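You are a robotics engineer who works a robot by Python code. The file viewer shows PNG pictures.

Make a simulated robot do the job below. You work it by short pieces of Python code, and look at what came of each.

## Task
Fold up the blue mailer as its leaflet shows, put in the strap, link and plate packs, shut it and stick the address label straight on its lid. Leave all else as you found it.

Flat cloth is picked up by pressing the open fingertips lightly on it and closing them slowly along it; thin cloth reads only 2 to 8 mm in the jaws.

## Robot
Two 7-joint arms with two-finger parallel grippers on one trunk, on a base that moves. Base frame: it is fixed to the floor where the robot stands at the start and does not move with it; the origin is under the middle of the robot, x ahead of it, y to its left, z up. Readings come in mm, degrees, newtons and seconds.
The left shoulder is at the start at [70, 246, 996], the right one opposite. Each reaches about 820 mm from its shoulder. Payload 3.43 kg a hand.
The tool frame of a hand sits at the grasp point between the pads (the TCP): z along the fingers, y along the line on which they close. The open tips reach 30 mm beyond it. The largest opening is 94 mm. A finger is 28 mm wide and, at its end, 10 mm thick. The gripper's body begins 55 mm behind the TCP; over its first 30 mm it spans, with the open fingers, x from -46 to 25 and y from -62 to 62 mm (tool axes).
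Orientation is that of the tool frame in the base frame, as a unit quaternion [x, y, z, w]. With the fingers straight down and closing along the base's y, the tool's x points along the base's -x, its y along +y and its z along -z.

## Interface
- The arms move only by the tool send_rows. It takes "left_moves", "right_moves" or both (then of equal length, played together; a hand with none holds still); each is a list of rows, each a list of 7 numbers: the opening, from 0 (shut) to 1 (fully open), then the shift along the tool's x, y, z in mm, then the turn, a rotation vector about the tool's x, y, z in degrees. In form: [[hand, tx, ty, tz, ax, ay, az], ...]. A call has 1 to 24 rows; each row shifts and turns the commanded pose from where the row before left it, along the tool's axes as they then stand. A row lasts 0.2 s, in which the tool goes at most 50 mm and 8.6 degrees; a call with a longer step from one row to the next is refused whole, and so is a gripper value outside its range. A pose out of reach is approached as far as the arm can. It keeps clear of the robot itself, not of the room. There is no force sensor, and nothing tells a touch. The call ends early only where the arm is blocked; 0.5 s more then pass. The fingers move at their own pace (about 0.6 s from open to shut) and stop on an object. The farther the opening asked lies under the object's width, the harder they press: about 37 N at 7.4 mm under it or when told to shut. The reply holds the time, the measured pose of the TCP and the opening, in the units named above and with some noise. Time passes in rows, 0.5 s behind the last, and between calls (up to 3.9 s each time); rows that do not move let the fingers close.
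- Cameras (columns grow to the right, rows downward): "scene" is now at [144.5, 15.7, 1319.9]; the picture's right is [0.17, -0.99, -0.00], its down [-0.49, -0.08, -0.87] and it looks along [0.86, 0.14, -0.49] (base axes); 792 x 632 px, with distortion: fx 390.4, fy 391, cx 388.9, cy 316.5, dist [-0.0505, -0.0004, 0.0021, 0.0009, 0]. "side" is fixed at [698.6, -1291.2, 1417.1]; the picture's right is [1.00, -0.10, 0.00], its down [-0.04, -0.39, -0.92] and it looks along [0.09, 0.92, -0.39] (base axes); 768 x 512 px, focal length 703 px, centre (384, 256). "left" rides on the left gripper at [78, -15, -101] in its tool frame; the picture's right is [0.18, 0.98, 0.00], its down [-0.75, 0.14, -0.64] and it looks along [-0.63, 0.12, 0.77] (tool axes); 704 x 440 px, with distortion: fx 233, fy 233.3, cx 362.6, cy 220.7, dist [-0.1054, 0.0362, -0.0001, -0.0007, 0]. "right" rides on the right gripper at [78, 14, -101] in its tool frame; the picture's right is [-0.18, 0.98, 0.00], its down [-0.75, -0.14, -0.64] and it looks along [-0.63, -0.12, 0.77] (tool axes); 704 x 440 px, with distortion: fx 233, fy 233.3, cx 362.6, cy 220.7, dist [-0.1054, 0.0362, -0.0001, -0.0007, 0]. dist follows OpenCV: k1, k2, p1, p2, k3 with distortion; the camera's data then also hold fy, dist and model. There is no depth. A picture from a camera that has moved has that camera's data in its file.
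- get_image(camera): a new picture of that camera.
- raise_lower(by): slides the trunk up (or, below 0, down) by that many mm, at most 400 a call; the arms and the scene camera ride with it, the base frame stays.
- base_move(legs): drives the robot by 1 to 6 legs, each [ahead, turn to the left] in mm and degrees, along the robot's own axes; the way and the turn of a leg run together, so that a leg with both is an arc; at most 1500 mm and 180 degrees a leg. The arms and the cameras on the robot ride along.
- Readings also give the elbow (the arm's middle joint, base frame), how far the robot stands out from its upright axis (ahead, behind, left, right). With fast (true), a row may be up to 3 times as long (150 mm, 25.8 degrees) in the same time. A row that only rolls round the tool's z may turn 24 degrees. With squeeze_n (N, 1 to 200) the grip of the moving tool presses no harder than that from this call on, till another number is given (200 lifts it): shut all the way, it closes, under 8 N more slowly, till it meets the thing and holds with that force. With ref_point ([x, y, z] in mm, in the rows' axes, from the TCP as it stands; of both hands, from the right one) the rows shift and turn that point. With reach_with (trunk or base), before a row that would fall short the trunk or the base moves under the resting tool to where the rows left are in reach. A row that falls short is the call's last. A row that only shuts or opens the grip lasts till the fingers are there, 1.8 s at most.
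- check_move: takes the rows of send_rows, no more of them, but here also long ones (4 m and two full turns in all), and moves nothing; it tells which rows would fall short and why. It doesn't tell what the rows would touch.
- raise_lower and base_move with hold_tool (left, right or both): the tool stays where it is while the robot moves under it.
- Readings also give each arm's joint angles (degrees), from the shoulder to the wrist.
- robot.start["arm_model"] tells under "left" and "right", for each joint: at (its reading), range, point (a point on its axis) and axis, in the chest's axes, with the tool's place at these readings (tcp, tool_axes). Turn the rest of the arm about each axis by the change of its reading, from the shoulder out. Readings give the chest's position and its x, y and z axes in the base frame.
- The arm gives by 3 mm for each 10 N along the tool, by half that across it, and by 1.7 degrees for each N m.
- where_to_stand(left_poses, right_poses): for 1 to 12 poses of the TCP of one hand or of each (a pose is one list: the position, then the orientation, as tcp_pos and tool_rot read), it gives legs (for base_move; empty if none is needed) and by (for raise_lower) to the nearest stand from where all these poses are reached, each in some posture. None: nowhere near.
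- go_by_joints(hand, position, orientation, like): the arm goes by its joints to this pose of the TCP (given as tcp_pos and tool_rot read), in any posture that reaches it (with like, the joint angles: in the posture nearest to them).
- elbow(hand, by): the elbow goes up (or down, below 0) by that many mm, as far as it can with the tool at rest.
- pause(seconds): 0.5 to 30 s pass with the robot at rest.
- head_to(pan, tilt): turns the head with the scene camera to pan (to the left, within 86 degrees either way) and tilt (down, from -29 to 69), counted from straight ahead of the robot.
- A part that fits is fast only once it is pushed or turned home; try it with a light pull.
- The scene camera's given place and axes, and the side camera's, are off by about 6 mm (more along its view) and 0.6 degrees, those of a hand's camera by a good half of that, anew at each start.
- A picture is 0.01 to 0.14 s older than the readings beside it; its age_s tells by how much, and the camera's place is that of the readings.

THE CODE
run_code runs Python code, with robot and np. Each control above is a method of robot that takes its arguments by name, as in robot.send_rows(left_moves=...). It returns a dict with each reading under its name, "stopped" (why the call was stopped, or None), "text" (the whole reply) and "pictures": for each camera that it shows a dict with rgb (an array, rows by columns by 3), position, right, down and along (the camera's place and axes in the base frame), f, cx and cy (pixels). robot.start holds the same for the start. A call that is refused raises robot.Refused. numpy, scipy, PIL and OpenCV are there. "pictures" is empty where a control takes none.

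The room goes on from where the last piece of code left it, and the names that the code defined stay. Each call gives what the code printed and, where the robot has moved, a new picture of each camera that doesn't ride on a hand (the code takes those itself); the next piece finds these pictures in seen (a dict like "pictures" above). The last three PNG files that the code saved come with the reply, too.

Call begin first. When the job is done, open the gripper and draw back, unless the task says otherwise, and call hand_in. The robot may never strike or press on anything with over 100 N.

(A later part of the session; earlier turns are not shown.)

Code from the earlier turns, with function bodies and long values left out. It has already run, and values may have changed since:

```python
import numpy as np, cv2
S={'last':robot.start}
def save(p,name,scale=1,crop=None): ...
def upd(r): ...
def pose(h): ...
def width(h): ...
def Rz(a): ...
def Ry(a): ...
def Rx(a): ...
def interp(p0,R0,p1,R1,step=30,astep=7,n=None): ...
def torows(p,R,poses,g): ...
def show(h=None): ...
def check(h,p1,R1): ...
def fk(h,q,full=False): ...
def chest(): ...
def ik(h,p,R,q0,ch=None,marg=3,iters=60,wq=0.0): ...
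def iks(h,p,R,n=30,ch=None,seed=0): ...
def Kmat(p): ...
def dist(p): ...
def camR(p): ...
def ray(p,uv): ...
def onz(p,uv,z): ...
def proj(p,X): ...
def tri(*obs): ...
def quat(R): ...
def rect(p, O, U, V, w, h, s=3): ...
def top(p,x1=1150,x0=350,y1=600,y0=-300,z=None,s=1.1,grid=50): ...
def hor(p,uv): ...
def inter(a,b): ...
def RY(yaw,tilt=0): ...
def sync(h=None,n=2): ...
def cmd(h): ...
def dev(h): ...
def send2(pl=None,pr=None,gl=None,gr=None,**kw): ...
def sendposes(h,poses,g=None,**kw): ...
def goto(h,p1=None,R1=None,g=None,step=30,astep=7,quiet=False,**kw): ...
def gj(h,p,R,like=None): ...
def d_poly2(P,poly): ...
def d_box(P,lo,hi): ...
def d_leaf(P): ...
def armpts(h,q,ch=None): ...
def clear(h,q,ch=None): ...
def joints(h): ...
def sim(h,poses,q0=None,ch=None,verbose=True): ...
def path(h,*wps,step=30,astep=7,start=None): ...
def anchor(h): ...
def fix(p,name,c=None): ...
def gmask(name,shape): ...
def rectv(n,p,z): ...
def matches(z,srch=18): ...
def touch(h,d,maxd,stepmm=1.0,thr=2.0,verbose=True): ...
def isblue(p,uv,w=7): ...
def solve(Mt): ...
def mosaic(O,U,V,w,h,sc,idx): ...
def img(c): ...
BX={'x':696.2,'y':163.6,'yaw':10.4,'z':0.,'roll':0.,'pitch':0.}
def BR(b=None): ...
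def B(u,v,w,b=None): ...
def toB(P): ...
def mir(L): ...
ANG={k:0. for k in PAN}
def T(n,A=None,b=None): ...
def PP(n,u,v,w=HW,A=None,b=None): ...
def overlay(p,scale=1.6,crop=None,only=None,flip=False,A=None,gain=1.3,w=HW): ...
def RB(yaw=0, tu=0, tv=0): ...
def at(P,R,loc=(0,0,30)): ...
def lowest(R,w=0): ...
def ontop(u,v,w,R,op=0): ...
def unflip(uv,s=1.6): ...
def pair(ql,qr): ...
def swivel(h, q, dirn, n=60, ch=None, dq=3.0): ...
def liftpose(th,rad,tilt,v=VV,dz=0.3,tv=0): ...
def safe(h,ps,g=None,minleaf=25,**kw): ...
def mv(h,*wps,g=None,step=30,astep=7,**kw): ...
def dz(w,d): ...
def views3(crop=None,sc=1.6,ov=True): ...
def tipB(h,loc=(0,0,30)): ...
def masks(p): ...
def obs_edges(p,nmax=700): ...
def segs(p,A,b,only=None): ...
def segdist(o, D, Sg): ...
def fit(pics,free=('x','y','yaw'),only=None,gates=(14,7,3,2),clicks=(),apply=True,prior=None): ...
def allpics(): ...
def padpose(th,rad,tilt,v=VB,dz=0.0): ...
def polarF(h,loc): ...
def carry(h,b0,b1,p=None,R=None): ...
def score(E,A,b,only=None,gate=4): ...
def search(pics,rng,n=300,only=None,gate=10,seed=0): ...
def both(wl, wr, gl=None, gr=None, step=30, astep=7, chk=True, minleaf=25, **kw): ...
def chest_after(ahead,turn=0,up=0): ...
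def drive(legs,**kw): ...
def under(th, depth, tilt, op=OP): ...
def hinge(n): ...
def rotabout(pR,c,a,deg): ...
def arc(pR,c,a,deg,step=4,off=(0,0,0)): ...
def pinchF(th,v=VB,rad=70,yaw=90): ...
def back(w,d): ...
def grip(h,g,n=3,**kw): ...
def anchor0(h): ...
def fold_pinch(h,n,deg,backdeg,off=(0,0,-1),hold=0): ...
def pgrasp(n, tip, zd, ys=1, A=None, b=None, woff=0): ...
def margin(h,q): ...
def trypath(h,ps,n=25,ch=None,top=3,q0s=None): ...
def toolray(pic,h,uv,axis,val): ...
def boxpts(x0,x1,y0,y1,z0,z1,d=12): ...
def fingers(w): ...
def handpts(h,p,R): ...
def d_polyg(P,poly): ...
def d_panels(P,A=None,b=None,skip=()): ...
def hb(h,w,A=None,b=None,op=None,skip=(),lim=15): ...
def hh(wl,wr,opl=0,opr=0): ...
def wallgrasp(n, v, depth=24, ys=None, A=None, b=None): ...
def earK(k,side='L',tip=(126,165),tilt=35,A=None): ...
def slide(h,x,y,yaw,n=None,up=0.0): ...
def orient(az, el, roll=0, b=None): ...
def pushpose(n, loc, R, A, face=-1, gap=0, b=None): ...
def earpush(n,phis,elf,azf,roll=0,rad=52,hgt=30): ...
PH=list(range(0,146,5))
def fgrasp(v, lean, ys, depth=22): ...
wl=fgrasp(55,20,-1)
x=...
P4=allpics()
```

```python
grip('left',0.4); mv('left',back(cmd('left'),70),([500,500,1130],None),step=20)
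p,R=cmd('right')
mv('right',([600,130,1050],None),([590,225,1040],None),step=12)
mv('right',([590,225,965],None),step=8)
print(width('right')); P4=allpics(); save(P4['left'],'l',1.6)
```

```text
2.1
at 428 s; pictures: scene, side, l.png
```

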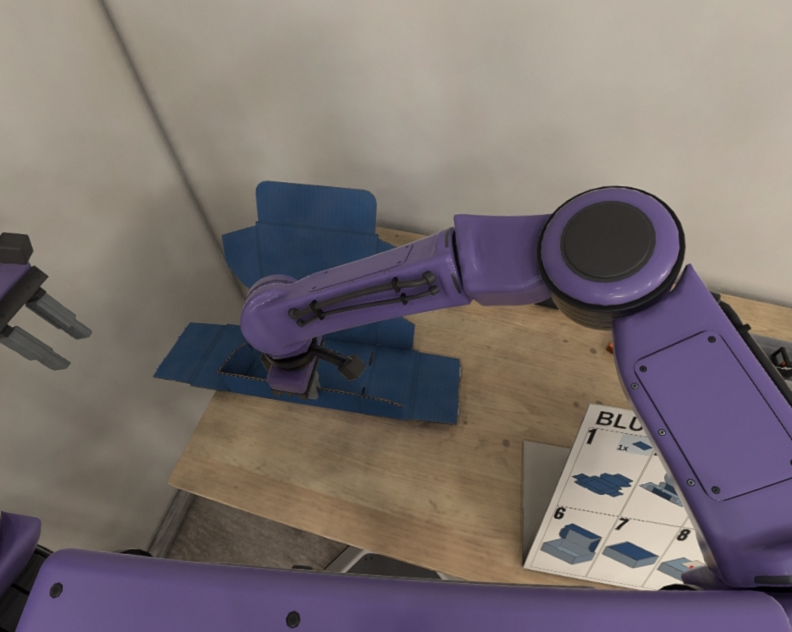

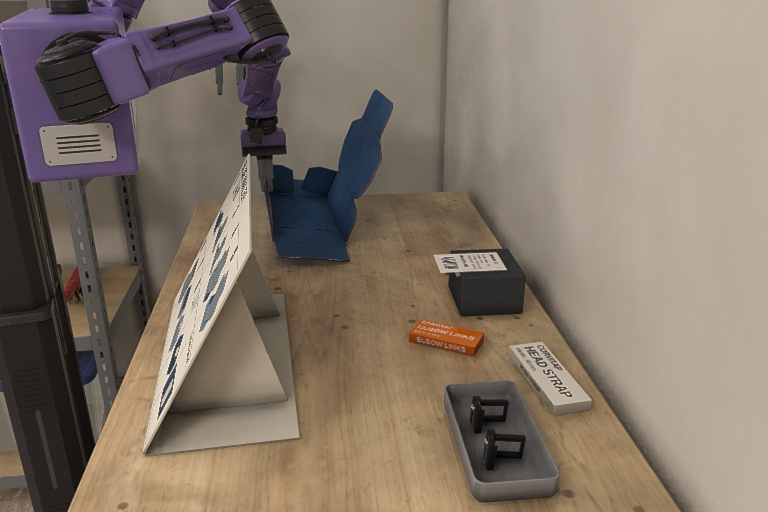

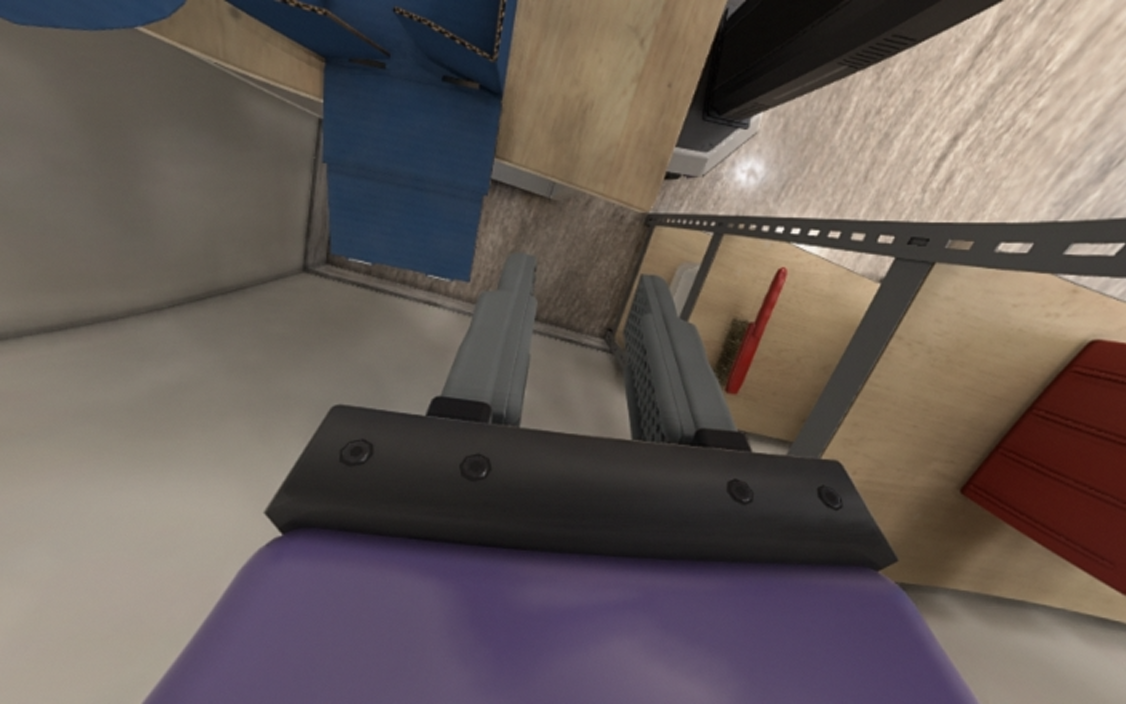

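```python
mv('right',([590,225,944],None),step=6); touch('right',[0,0,-1],12,thr=2.2)
goto('right',cmd('right')[0]+[0,0,2],quiet=True)
grip('right',[.08,.15,.25,.4,.5],n=5); print(width('right'))
mv('right',(cmd('right')[0]+[0,0,55],None),step=15)
mv('left',([600,500,1080],None))
BX.update(x=662,y=273,yaw=6); ANG.update(K=87,lid=0,F=88,eKL=94,eFL=105)
P4=allpics(); print(search([P4['scene'],P4['left'],P4['side']],dict(x=10,y=10,yaw=3),n=150))
fit([P4['left'],P4['right'],P4['scene'],P4['side']],free=('x','y','yaw','K','lid','F','eKL','eFL','SL'),gates=(14,10,5,2)); save(overlay(P4['left']),'l'); save(overlay(P4['right'],flip=True),'r')
```

```text
[(-943.0, -943.0), (-942.0, -942.9), (-941.0, -942.4), (-940.0, -942.4)]
47.5
4.284925298236938
fit {'x': (678.5, 0.1), 'y': (276.1, 0.1), 'yaw': (6.2, 0.0), 'K': (79.8, 0.1), 'lid': (1.4, 0.2), 'F': (66.9, 0.1), 'eKL': (98.0, 0.3), 'eFL': (109.6, 0.3), 'SL': (-2.6, 0.1)} n [(624, 700), (605, 647), (502, 700), (559, 640)] rms 0.7
at 436 s; pictures: scene, side, l.png, r.png
```

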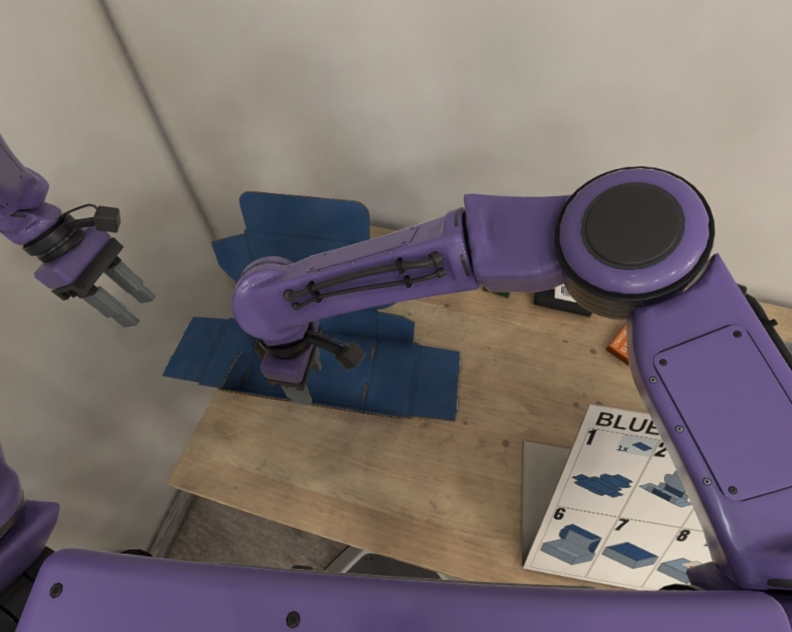

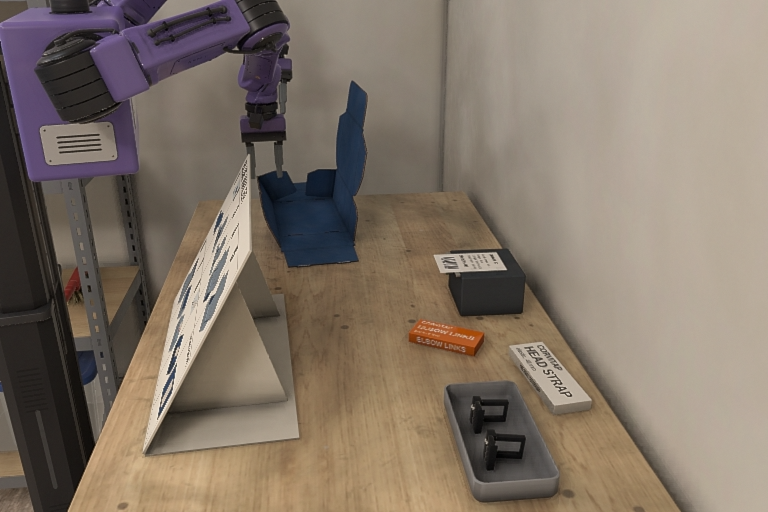

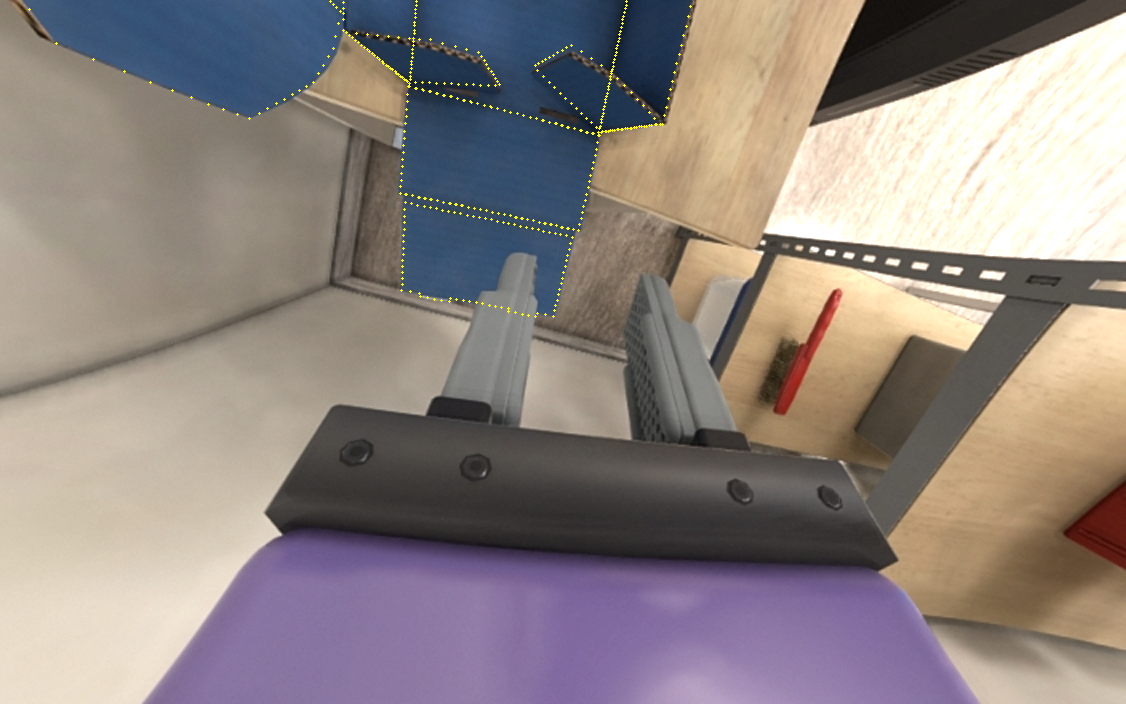

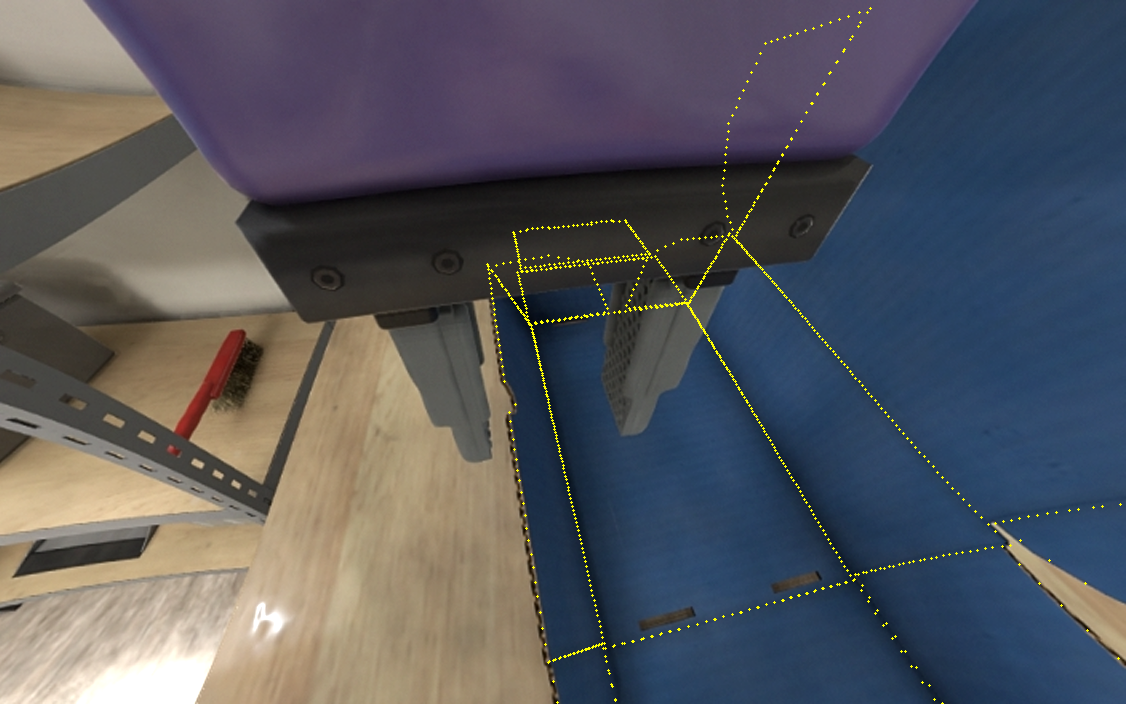

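```python
def meas(free=('x','y','yaw','K','lid','F','eKL','eFL'),cams=('left','right','scene','side'),gates=(10,5,2),**kw):
    global P4
    P4=allpics(); fit([P4[c] for c in cams],free=free,gates=gates,**kw)
upd(robot.pause(seconds=10)); meas()
w=fgrasp(-40,0,-1)
mv('right',back(w,45),g=0.3); mv('right',w,step=15); print(grip('right',0,squeeze_n=40),dev('right'))
c,a=hinge('F'); g0=cmd('right'); F0=ANG['F']
safe('right',arc(g0,c,a,92-F0,off=(0,0,-0.5))); ANG['F']=92; print(dev('right'))
upd(robot.pause(seconds=30)); meas()
c,a=hinge('F'); safe('right',arc(cmd('right'),c,a,-14))
grip('right',[.08,.15,.25,.4,.5],n=5); upd(robot.pause(seconds=1)); ANG['F']=78; meas(gates=(20,10,5,2)); save(overlay(P4['right'],flip=True),'r')
```

```text
fit {'x': (678.6, 0.1), 'y': (276.0, 0.1), 'yaw': (6.2, 0.0), 'K': (79.8, 0.1), 'lid': (1.4, 0.2), 'F': (67.4, 0.1), 'eKL': (97.9, 0.3), 'eFL': (110.0, 0.3)} n [(628, 700), (596, 601), (496, 700), (542, 671)] rms 0.69
2.8 (array([-0.3,  0.1,  0.3]), array([-0.1, -0.1,  0.1]))
REFUSE right 0.0 [ 77.  -8.  83.  75. -70. -98.  30.] {'leaf': 5, 'shelf': 340, 'wallL': 498, 'wallB': 410, 'table': 118, 'disp': 291}
Traceback (most recent call last):
  File "code85", line 9, in <module>
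    safe('right',arc(g0,c,a,92-F0,off=(0,0,-0.5))); ANG['F']=92; print(dev('right'))
    ~~~~^^^^^^^^^^^^^^^^^^^^^^^^^^^^^^^^^^^^^^^^^^
  File "code32", line 5, in safe
    print('REFUSE',h,round(e,1),np.round(q),w); raise RuntimeError('unsafe')
                                                ^^^^^^^^^^^^^^^^^^^^^^^^^^^^
RuntimeError: unsafe
at 450 s; pictures: scene, side
```

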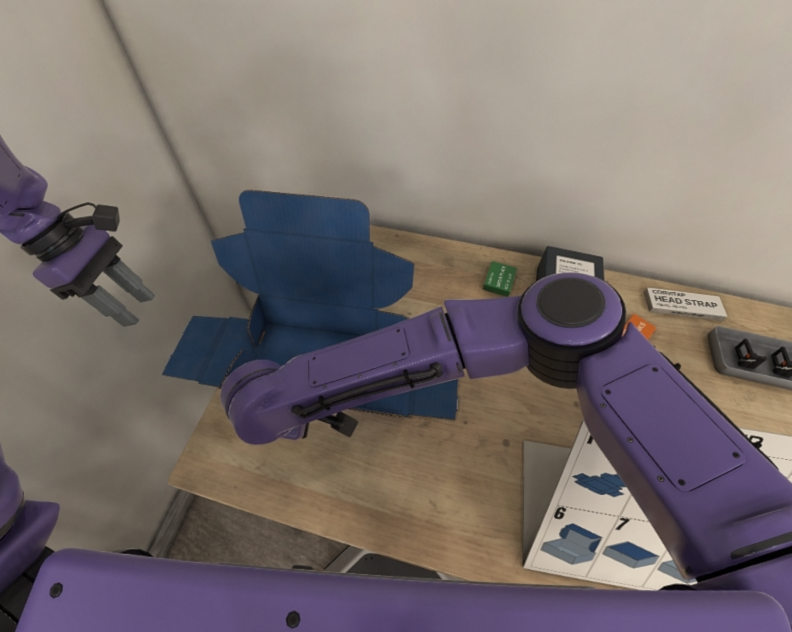

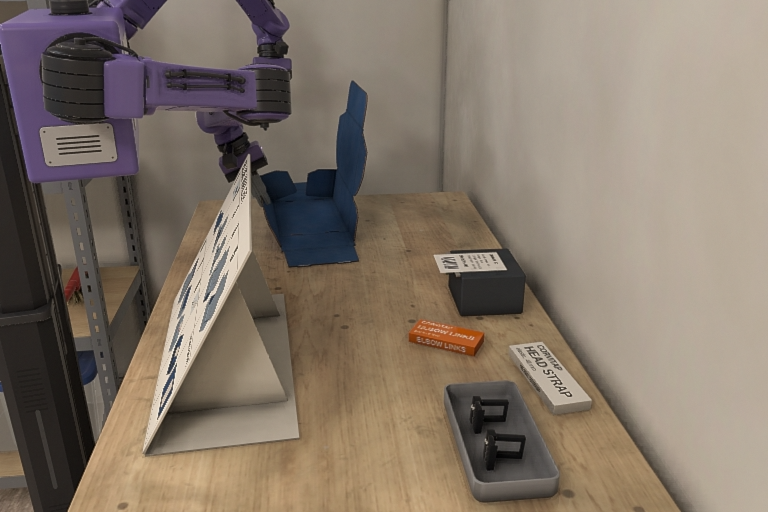

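```python
def lift_elbow(h,by):
    try:
        z0=S['st'][h+'_elbow'][2]; r=upd(robot.elbow(hand=h,by=by)); return r[h+'_elbow'][2]-z0
    except robot.Refused as ex: print('elbow',str(ex)[:100]); return 0
def safe(h,ps,g=None,minleaf=25,**kw):
    i=0; gl=g if isinstance(g,(list,np.ndarray)) else None
    q,e,w=sim(h,ps,verbose=False)
    if e>3 or w['wallL']<25 or w['wallB']<15 or w['disp']<5 or w['table']<3:
        print('REFUSE',h,round(e,1),np.round(q),w); raise RuntimeError('unsafe')
    while i<len(ps):
        n=len(ps)-i; q,e,w=sim(h,ps[i:],verbose=False)
        if w['leaf']<55 or w['shelf']<40:
            n=min(n,5); q,e,w=sim(h,ps[i:i+n],verbose=False)
            for k in range(2):
                if w['leaf']<50 or w['shelf']<35:
                    if lift_elbow(h,45)<5: break
                    q,e,w=sim(h,ps[i:i+n],verbose=False)
            if e>3 or w['leaf']<minleaf or w['shelf']<20:
                print('REFUSE at',i,h,round(e,1),np.round(q),w); raise RuntimeError('unsafe')
        ok=sendposes(h,ps[i:i+n],gl[i:i+n] if gl is not None else g,**kw); i+=n
        c=clear(h,joints(h))
        if min(c['leaf'],c['shelf'])<25: print('near',c)
        if not ok: raise RuntimeError('stopped')
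    return True
print(clear('right',joints('right'))); lift_elbow('right',70); show('right')
safe('right',arc(g0,c,a,92-F0,off=(0,0,-0.5))); ANG['F']=92; print(dev('right'),clear('right',joints('right'))['leaf'])
upd(robot.pause(seconds=30)); meas()
c,a=hinge('F'); safe('right',arc(cmd('right'),c,a,-14))
grip('right',[.08,.15,.25,.4,.5],n=5); upd(robot.pause(seconds=1)); ANG['F']=78; meas(gates=(20,10,5,2)); save(overlay(P4['right'],flip=True),'r')
```

```text
{'leaf': 28, 'shelf': 326, 'wallL': 504, 'wallB': 420, 'table': 112, 'disp': 313}
right [573.2 224.7 931.4] z [0.38, 0.04, -0.92] y [-0.92, -0.1, -0.39] w 2.8 J [96, -18, 62, 89, -82, -84, 54] elb [604.8, -59.6, 1268.1]
t 451.5 chest [249.9, -1.8, 1251.4] base [250.7, -1.6, 12.0]
(array([ 0.6, -0.3, -0.9]), array([ 0.1, -0. , -0. ])) 78
fit {'x': (681.8, 0.1), 'y': (276.1, 0.1), 'yaw': (6.2, 0.0), 'K': (85.4, 0.1), 'lid': (0.8, 0.2), 'F': (91.9, 0.1), 'eKL': (97.0, 0.3), 'eFL': (110.7, 0.5)} n [(663, 700), (386, 612), (503, 700), (412, 513)] rms 0.74
fit {'x': (686.3, 0.1), 'y': (276.3, 0.1), 'yaw': (6.3, 0.0), 'K': (85.8, 0.1), 'lid': (1.1, 0.2), 'F': (67.6, 0.1), 'eKL': (97.4, 0.3), 'eFL': (108.9, 0.3)} n [(622, 700), (352, 352), (520, 700), (571, 633)] rms 0.78
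at 489 s; pictures: scene, side, r.png
```

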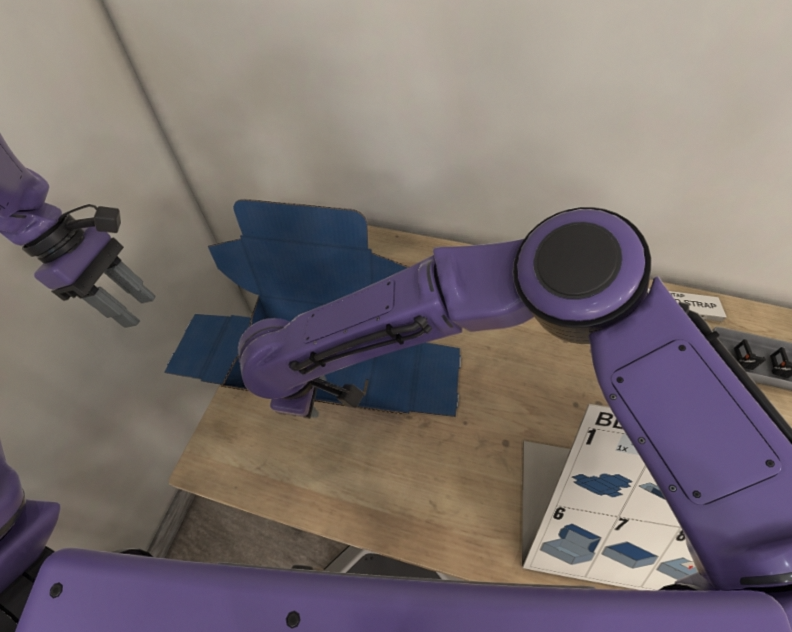

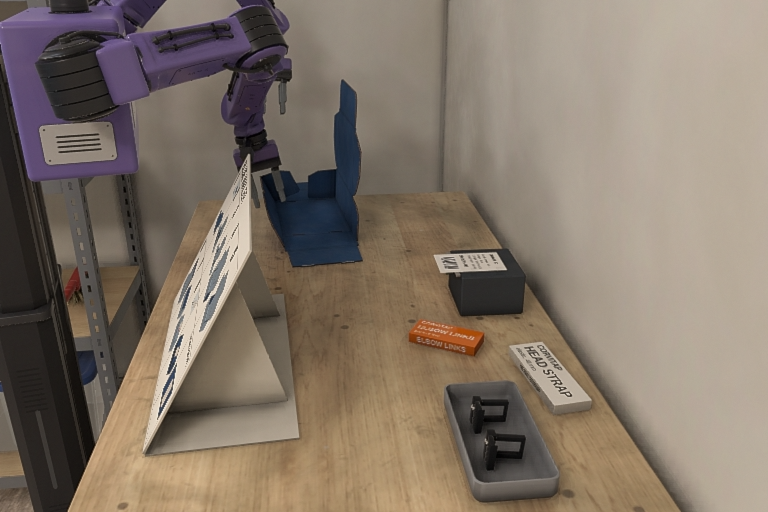

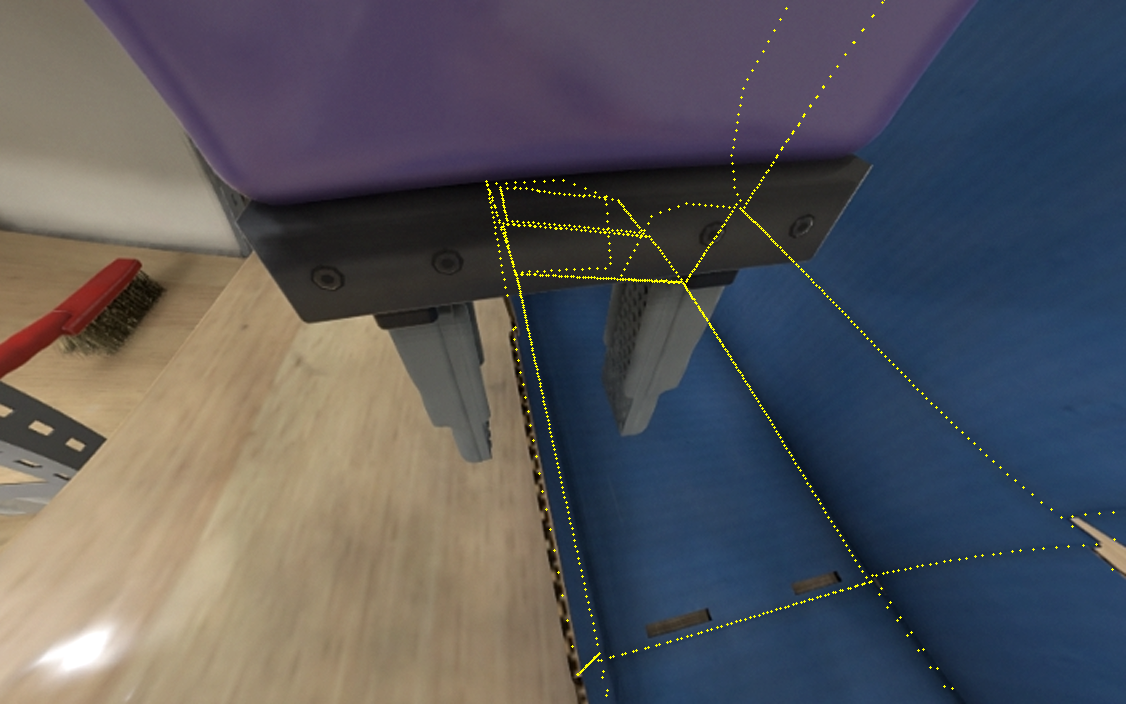

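```python
mv('right',back(cmd('right'),45)); w=fgrasp(-90,0,-1); mv('right',back(w,45),g=0.3); mv('right',w,step=15); print(grip('right',0,squeeze_n=40),dev('right'))
slide('right',640,262,8)
meas()
def earpush(n,phis,elf,azf,roll=0,rad=52,hgt=30,face=-1):
    sg=1 if n[2]=='L' else -1; su=1 if n[1]=='K' else -1; out=[]
    for ph in phis:
        R=orient(azf(ph),elf(ph),roll); out.append(pushpose(n,(su*(76.5+hgt),sg*(118+rad)),R,dict(ANG,**{n:ph}),face=face))
    return out
PO=list(range(120,-21,-7))
ps=earpush('eFL',PO,lambda f:62+0.05*f,lambda f:110+0.55*max(f,0),hgt=42,face=1)
print([(ph,x) for ph,w_ in zip(PO,ps) if (x:=hb('left',w_,dict(ANG,eFL=min(ph,110)),op=0,skip=('eFL',),lim=15))],min(hh(w_,cmd('right')) for w_ in ps))
ap=path('left',(ps[0][0]+[-30,40,110],ps[0][1]),back(ps[0],60),ps[0]); print([x for w_ in ap if (x:=hb('left',w_,op=0,lim=8))])
sim('left',ap+ps)
```

```text
2.3 (array([-0.4, -0.5,  0.4]), array([-0. , -0.2,  0.1]))
fit {'x': (641.3, 0.1), 'y': (262.5, 0.1), 'yaw': (7.9, 0.0), 'K': (84.8, 0.1), 'lid': (1.6, 0.2), 'F': (67.9, 0.1), 'eKL': (98.9, 0.3), 'eFL': (110.1, 0.3)} n [(585, 700), (440, 700), (522, 700), (495, 607)] rms 0.78
[] 68
[]
sim left err 26.9 q [117, 1, -38, 119, 106, -74, 22] {}
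at 495 s; pictures: scene, side
```

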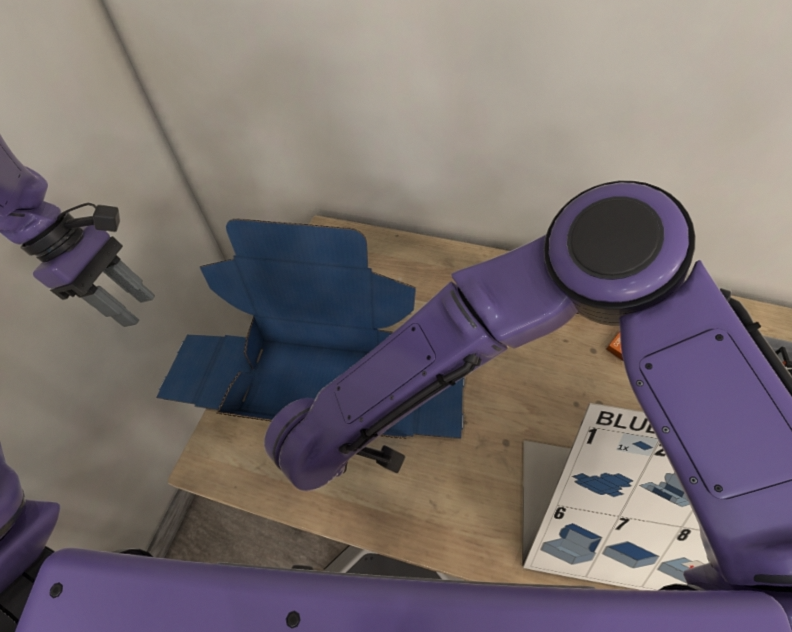

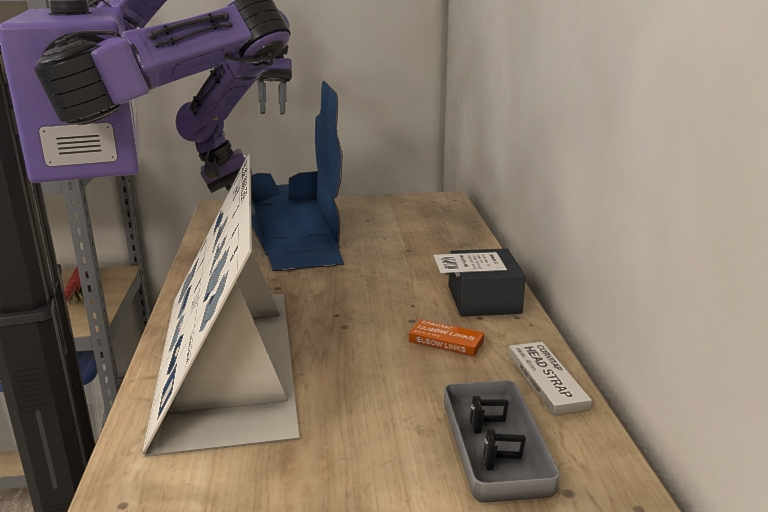

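```python
ps=earpush('eFL',PO,lambda f:64+0.08*f,lambda f:112+0.1*max(f,0),hgt=42,face=1)
print([(ph,x) for ph,w_ in zip(PO,ps) if (x:=hb('left',w_,dict(ANG,eFL=min(ph,110)),op=0,skip=('eFL',),lim=15))],min(hh(w_,cmd('right')) for w_ in ps))
ap=path('left',(ps[0][0]+[-20,40,110],ps[0][1]),back(ps[0],65),ps[0],step=20); bad=[x for w_ in ap if (x:=hb('left',w_,op=0,lim=5))]; print(bad)
q,e,ws=sim('left',ap+ps)
if e<2 and not bad:
    grip('left',0); safe('left',ap); safe('left',ps); print(dev('left'))
    safe('left',ps[-9:-1][::-1]); ANG['eFL']=20
    meas(free=('x','y','yaw','eFL'),gates=(20,10,5,2)); save(overlay(P4['left']),'l')
```

```text
[] 80
[]
sim left err 0.2 q [125, 11, -32, 120, 92, -57, 20] {}
(array([1.2, 0.3, 2.6]), array([ 0.3, -0.4,  0.1]))
fit {'x': (640.2, 0.1), 'y': (263.3, 0.1), 'yaw': (7.9, 0.0), 'eFL': (1.5, 0.5)} n [(327, 700), (514, 700), (520, 700), (457, 586)] rms 0.82
at 506 s; pictures: scene, side, l.png
```

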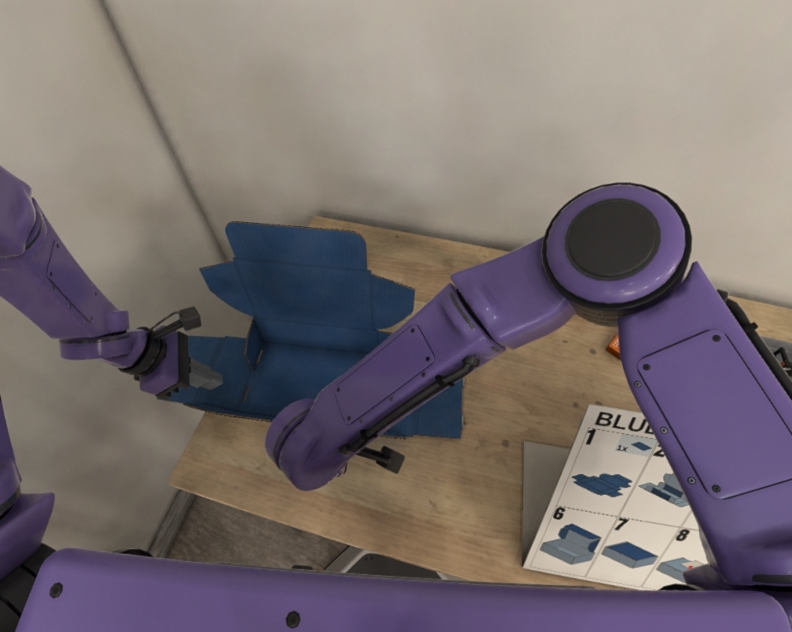

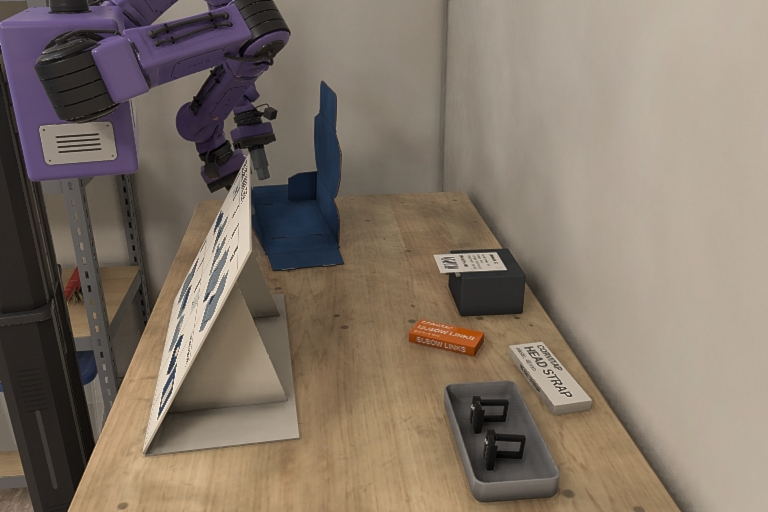

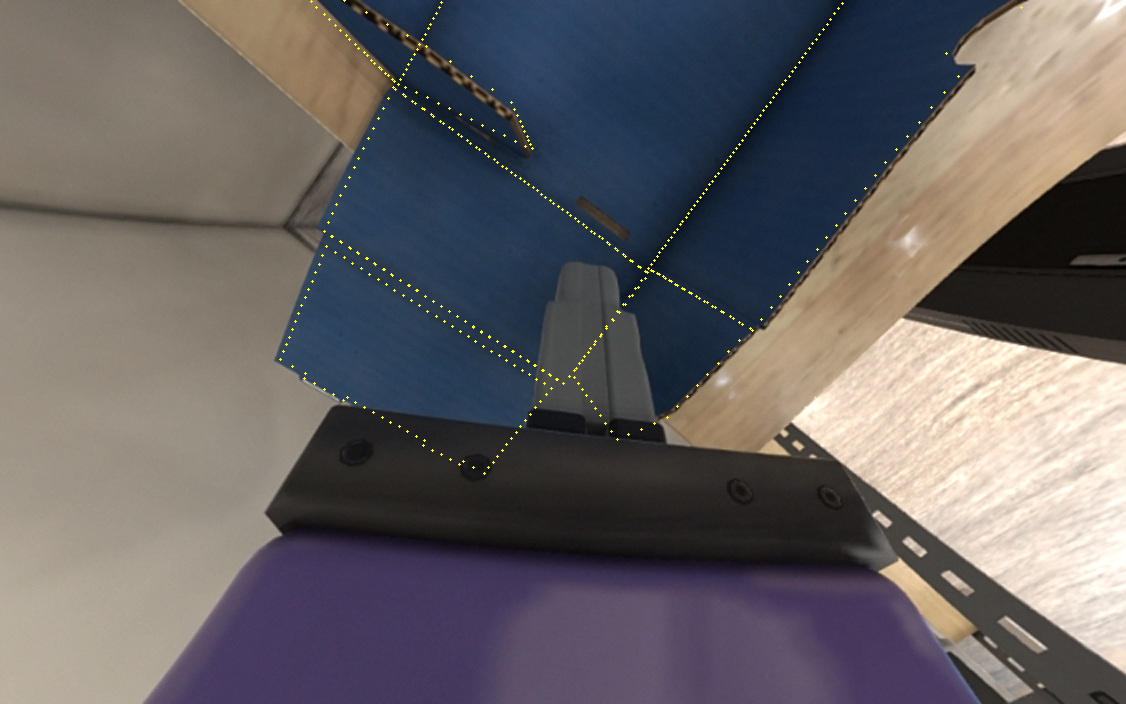

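```python
def release(h,up=45,g=0.35):
    grip(h,[.08,.15,.25,g],n=4); mv(h,back(cmd(h),up),step=18)
    assert width(h)>g*94-6, 'still holding'
release('right'); mv('right',([600,20,1040],RB(90))); sync('right'); anchor('right')
mv('left',back(cmd('left'),60)); sync('left'); anchor('left'); meas(free=('x','y','yaw','F','eFL','K'))
s_,c_=np.sin(np.radians(42)),np.cos(np.radians(42))
def earF(F,e=0): return pgrasp('eFL',(-76.5-48,164),(s_,-c_),-1,dict(ANG,F=F,eFL=e))
w=earF(ANG['F'],ANG['eFL']); print(BR().T@w[1])
print([(F,hb('left',earF(F),dict(ANG,F=F,eFL=0),op=3,skip=('eFL',),lim=22)) for F in (68,100,120,134)])
ap=path('left',dz(back(w,55),25),back(w,45),w,step=20); print([x for w_ in ap if (x:=hb('left',w_,op=28,lim=6))])
sim('left',ap+[earF(F) for F in range(70,136,5)])
```

```text
fit {'x': (641.0, 0.1), 'y': (262.8, 0.1), 'yaw': (7.9, 0.0), 'F': (66.3, 0.1), 'eFL': (5.9, 0.4), 'K': (85.6, 0.0)} n [(552, 700), (495, 700), (436, 700), (505, 620)] rms 0.89
[[-0.4 -0.9  0.2]
 [-0.7  0.1 -0.7]
 [ 0.7 -0.4 -0.6]]
[(68, {}), (100, {}), (120, {}), (134, {'dL': 5})]
[]
sim left err 0.1 q [93, 26, -7, 55, 68, -121, 107] {'table': 76}
at 518 s; pictures: scene, side
```

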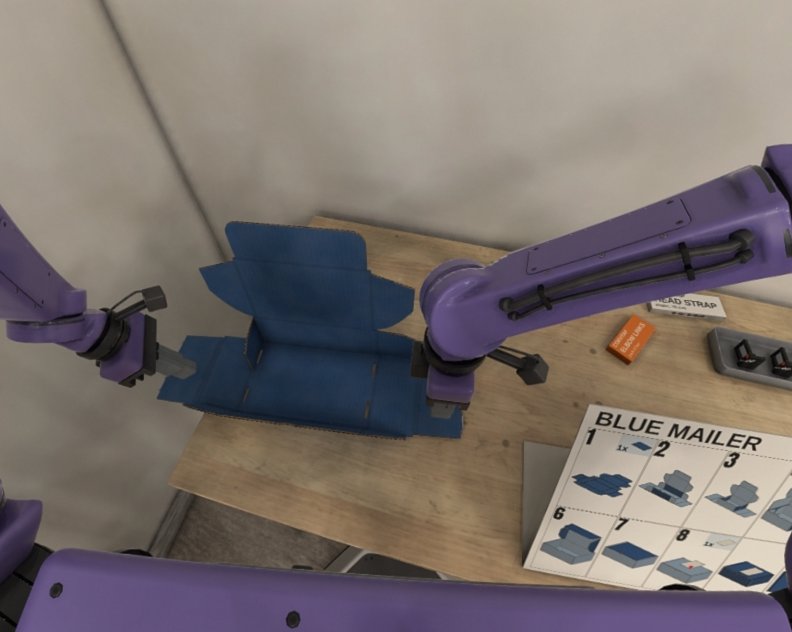

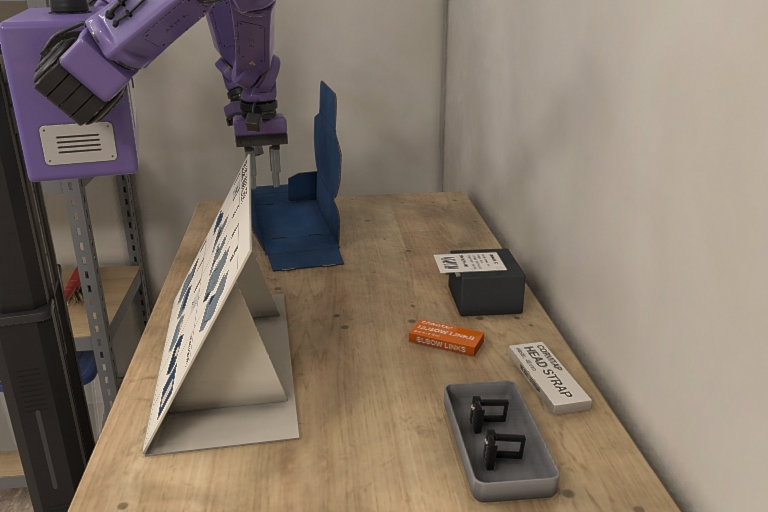

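```python
s_,c_=np.sin(np.radians(35)),np.cos(np.radians(35))
print([(F,hb('left',earF(F),dict(ANG,F=F,eFL=0),op=3,skip=('eFL',),lim=22)) for F in (68,100,120,134)])
w=earF(ANG['F'],4)
grip('left',0.3); mv('left',dz(back(w,55),25),back(w,45),w,step=20); print(grip('left',0,squeeze_n=45),dev('left'))
g1=earF(ANG['F'],0); mv('left',g1,astep=2,step=3)
c,a=hinge('F'); F0=ANG['F']; psF=arc(g1,c,a,134-F0,off=(0,0,-0.5)); safe('left',psF); print(dev('left')); ANG.update(F=134,eFL=0)
meas(free=('x','y','yaw','F','K'),apply=False); save(overlay(P4['right'],flip=True),'r')
safe('left',arc(psF[-1],c,a,-43)); grip('left',[.08,.12,.2,.3],n=4); ANG['F']=91
meas(free=('x','y','yaw','F','K'))
```

```text
[(68, {}), (100, {}), (120, {}), (134, {})]
2.1 (array([0. , 0.6, 0.7]), array([-0.1,  0.2, -0. ]))
(array([-1.3, -0.1,  1.4]), array([-0.1, -0.4, -0.3]))
fit {'x': (642.7, 0.0), 'y': (263.2, 0.1), 'yaw': (7.9, 0.0), 'F': (132.4, 0.4), 'K': (86.7, 0.0)} n [(236, 606), (575, 700), (435, 700), (514, 582)] rms 0.74
fit {'x': (644.3, 0.1), 'y': (263.1, 0.1), 'yaw': (8.6, 0.0), 'F': (87.9, 0.1), 'K': (87.0, 0.0)} n [(413, 700), (501, 700), (435, 700), (527, 619)] rms 0.86
at 532 s; pictures: scene, side, r.png
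```

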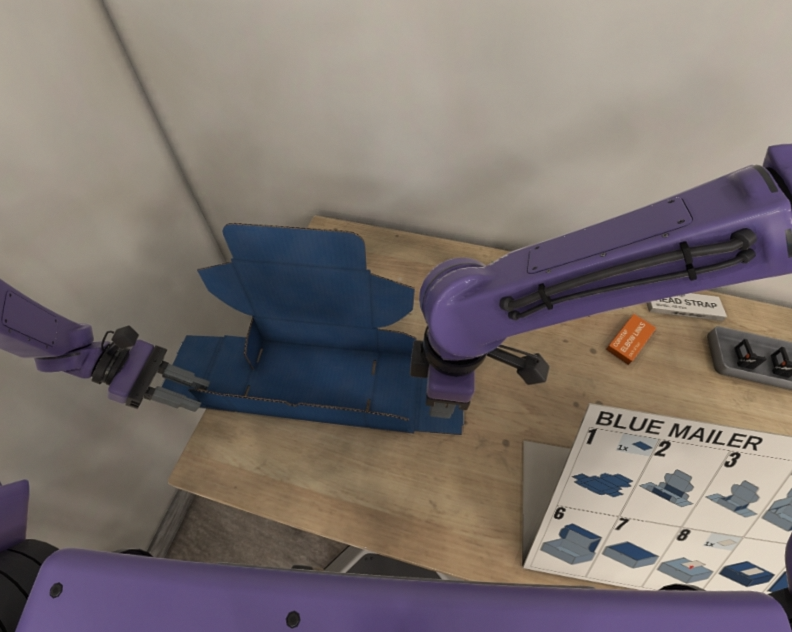

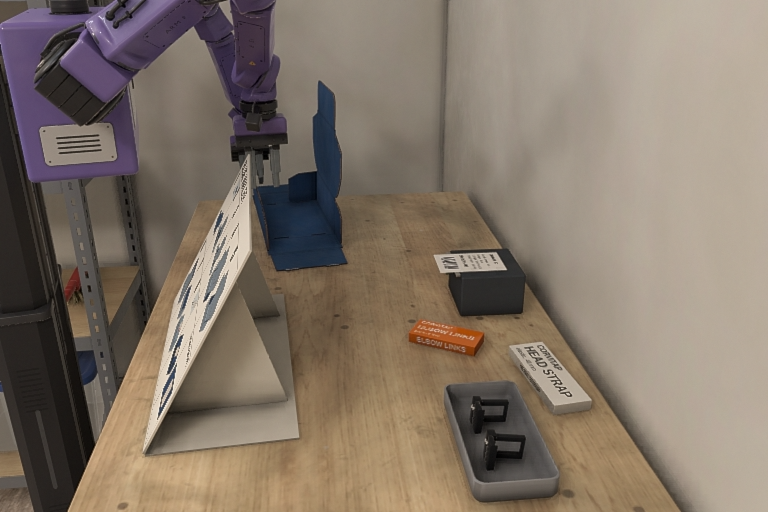

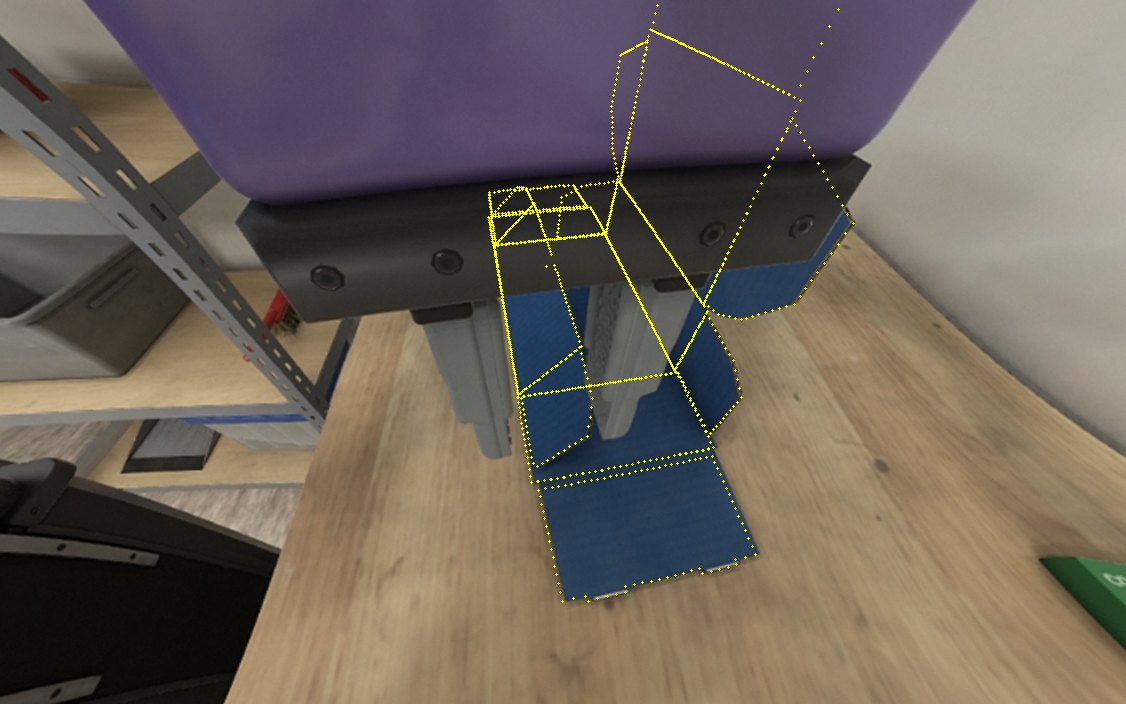

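```python
mv('left',back(cmd('left'),50)); meas(free=('x','y','yaw','F','K','eFL'))
w=fgrasp(-50,0,-1); mv('right',dz(back(w,50),20),back(w,40),g=0.3); mv('right',w,step=15); print(grip('right',0,squeeze_n=40),dev('right'))
grip('left',0)
ps=earpush('eFL',PH,lambda f:45+0.05*f,lambda f:92-0.15*f)
st=(ps[0][0]-BR()[:,0]*8,ps[0][1]); pre=back(st,55)
ap=path('left',pre,st,step=20); print([x for w_ in ap if (x:=hb('left',w_,op=0,lim=8))],hh(ps[-1],cmd('right')))
safe('left',ap); safe('left',ps[:29]); ANG['eFL']=140
pl=img('left'); fit([pl],free=('x','y','eFL'),gates=(10,5,2),apply=False)
safe('left',ps[15:28][::-1][::2]); mv('left',back(cmd('left'),40)); ANG['eFL']=100
meas(); save(overlay(P4['left']),'l')
```

```text
fit {'x': (643.8, 0.1), 'y': (263.2, 0.1), 'yaw': (8.8, 0.0), 'F': (88.6, 0.1), 'K': (86.7, 0.0), 'eFL': (3.1, 0.3)} n [(495, 700), (491, 700), (437, 700), (505, 621)] rms 0.86
2.4 (array([-0.2,  0.9,  1. ]), array([ 0.1,  0.1, -0. ]))
[] 73
fit {'x': (642.6, 0.0), 'y': (259.6, 0.1), 'eFL': (134.4, 0.1)} n [(634, 700)] rms 0.62
fit {'x': (645.1, 0.1), 'y': (260.0, 0.1), 'yaw': (9.2, 0.0), 'K': (87.2, 0.1), 'lid': (1.4, 0.2), 'F': (88.8, 0.1), 'eKL': (97.7, 0.2), 'eFL': (89.9, 0.2)} n [(465, 700), (468, 655), (481, 700), (370, 529)] rms 0.8
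at 549 s; pictures: scene, side, l.png
```

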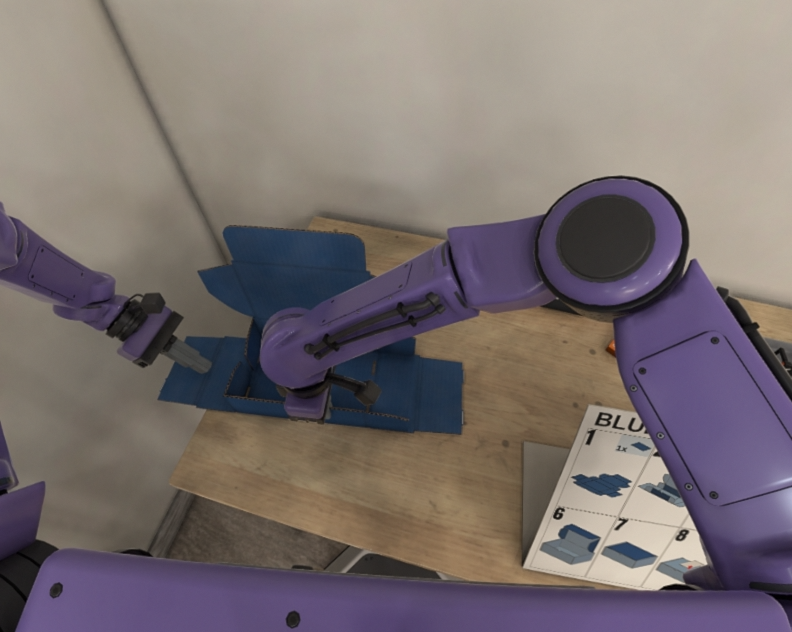

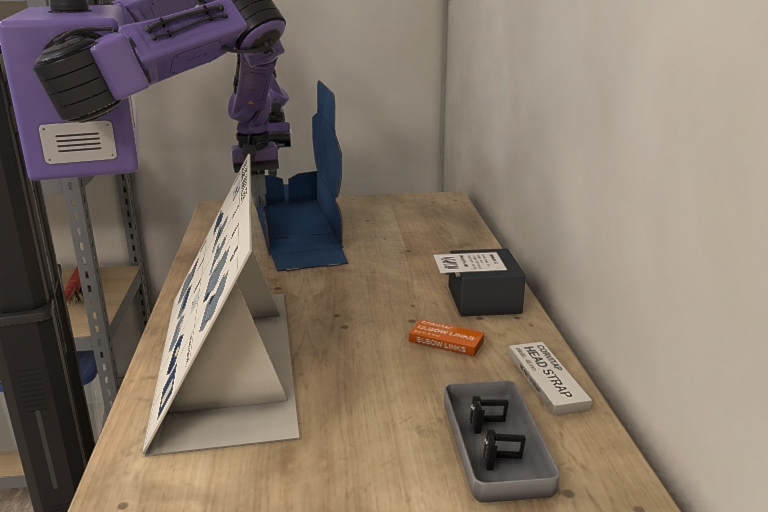

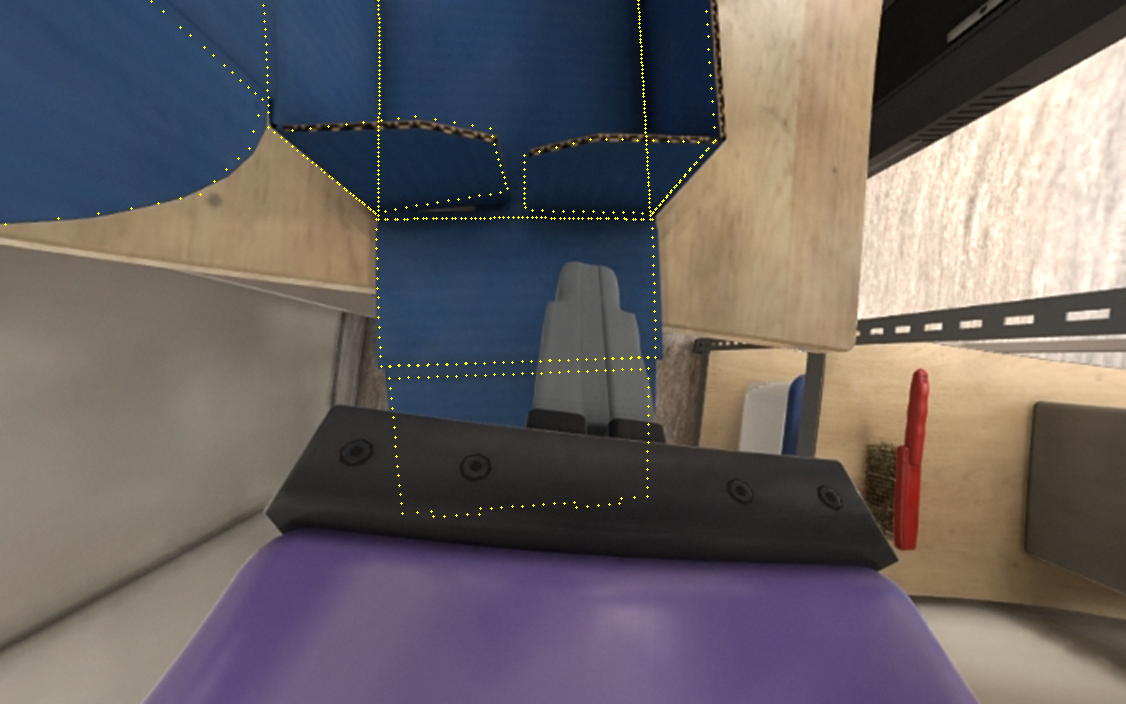

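```python
ps=earpush('eFL',list(range(80,146,5)),lambda f:45+0.05*f,lambda f:92-0.15*f)
mv('left',ps[0]); safe('left',ps[1:]); ANG['eFL']=143
pl=img('left'); fit([pl],free=('x','y','eFL'),gates=(10,5,2),apply=False)
safe('left',ps[:-1][::-1][::2]); mv('left',back(cmd('left'),50),([560,500,1060],None)); ANG['eFL']=97
slide('right',645,298,6)
release('right',50); mv('right',([600,30,1050],RB(90))); print(width('right')); sync('right'); anchor('right')
meas()
```

```text
fit {'x': (642.6, 0.0), 'y': (257.6, 0.1), 'eFL': (142.9, 0.1)} n [(571, 700)] rms 0.86
32.8
fit {'x': (644.5, 0.1), 'y': (300.7, 0.1), 'yaw': (5.4, 0.0), 'K': (89.1, 0.1), 'lid': (-1.1, 0.2), 'F': (88.7, 0.1), 'eKL': (101.0, 0.3), 'eFL': (108.3, 0.6)} n [(522, 700), (461, 700), (462, 700), (523, 599)] rms 0.87
at 565 s; pictures: scene, side
```

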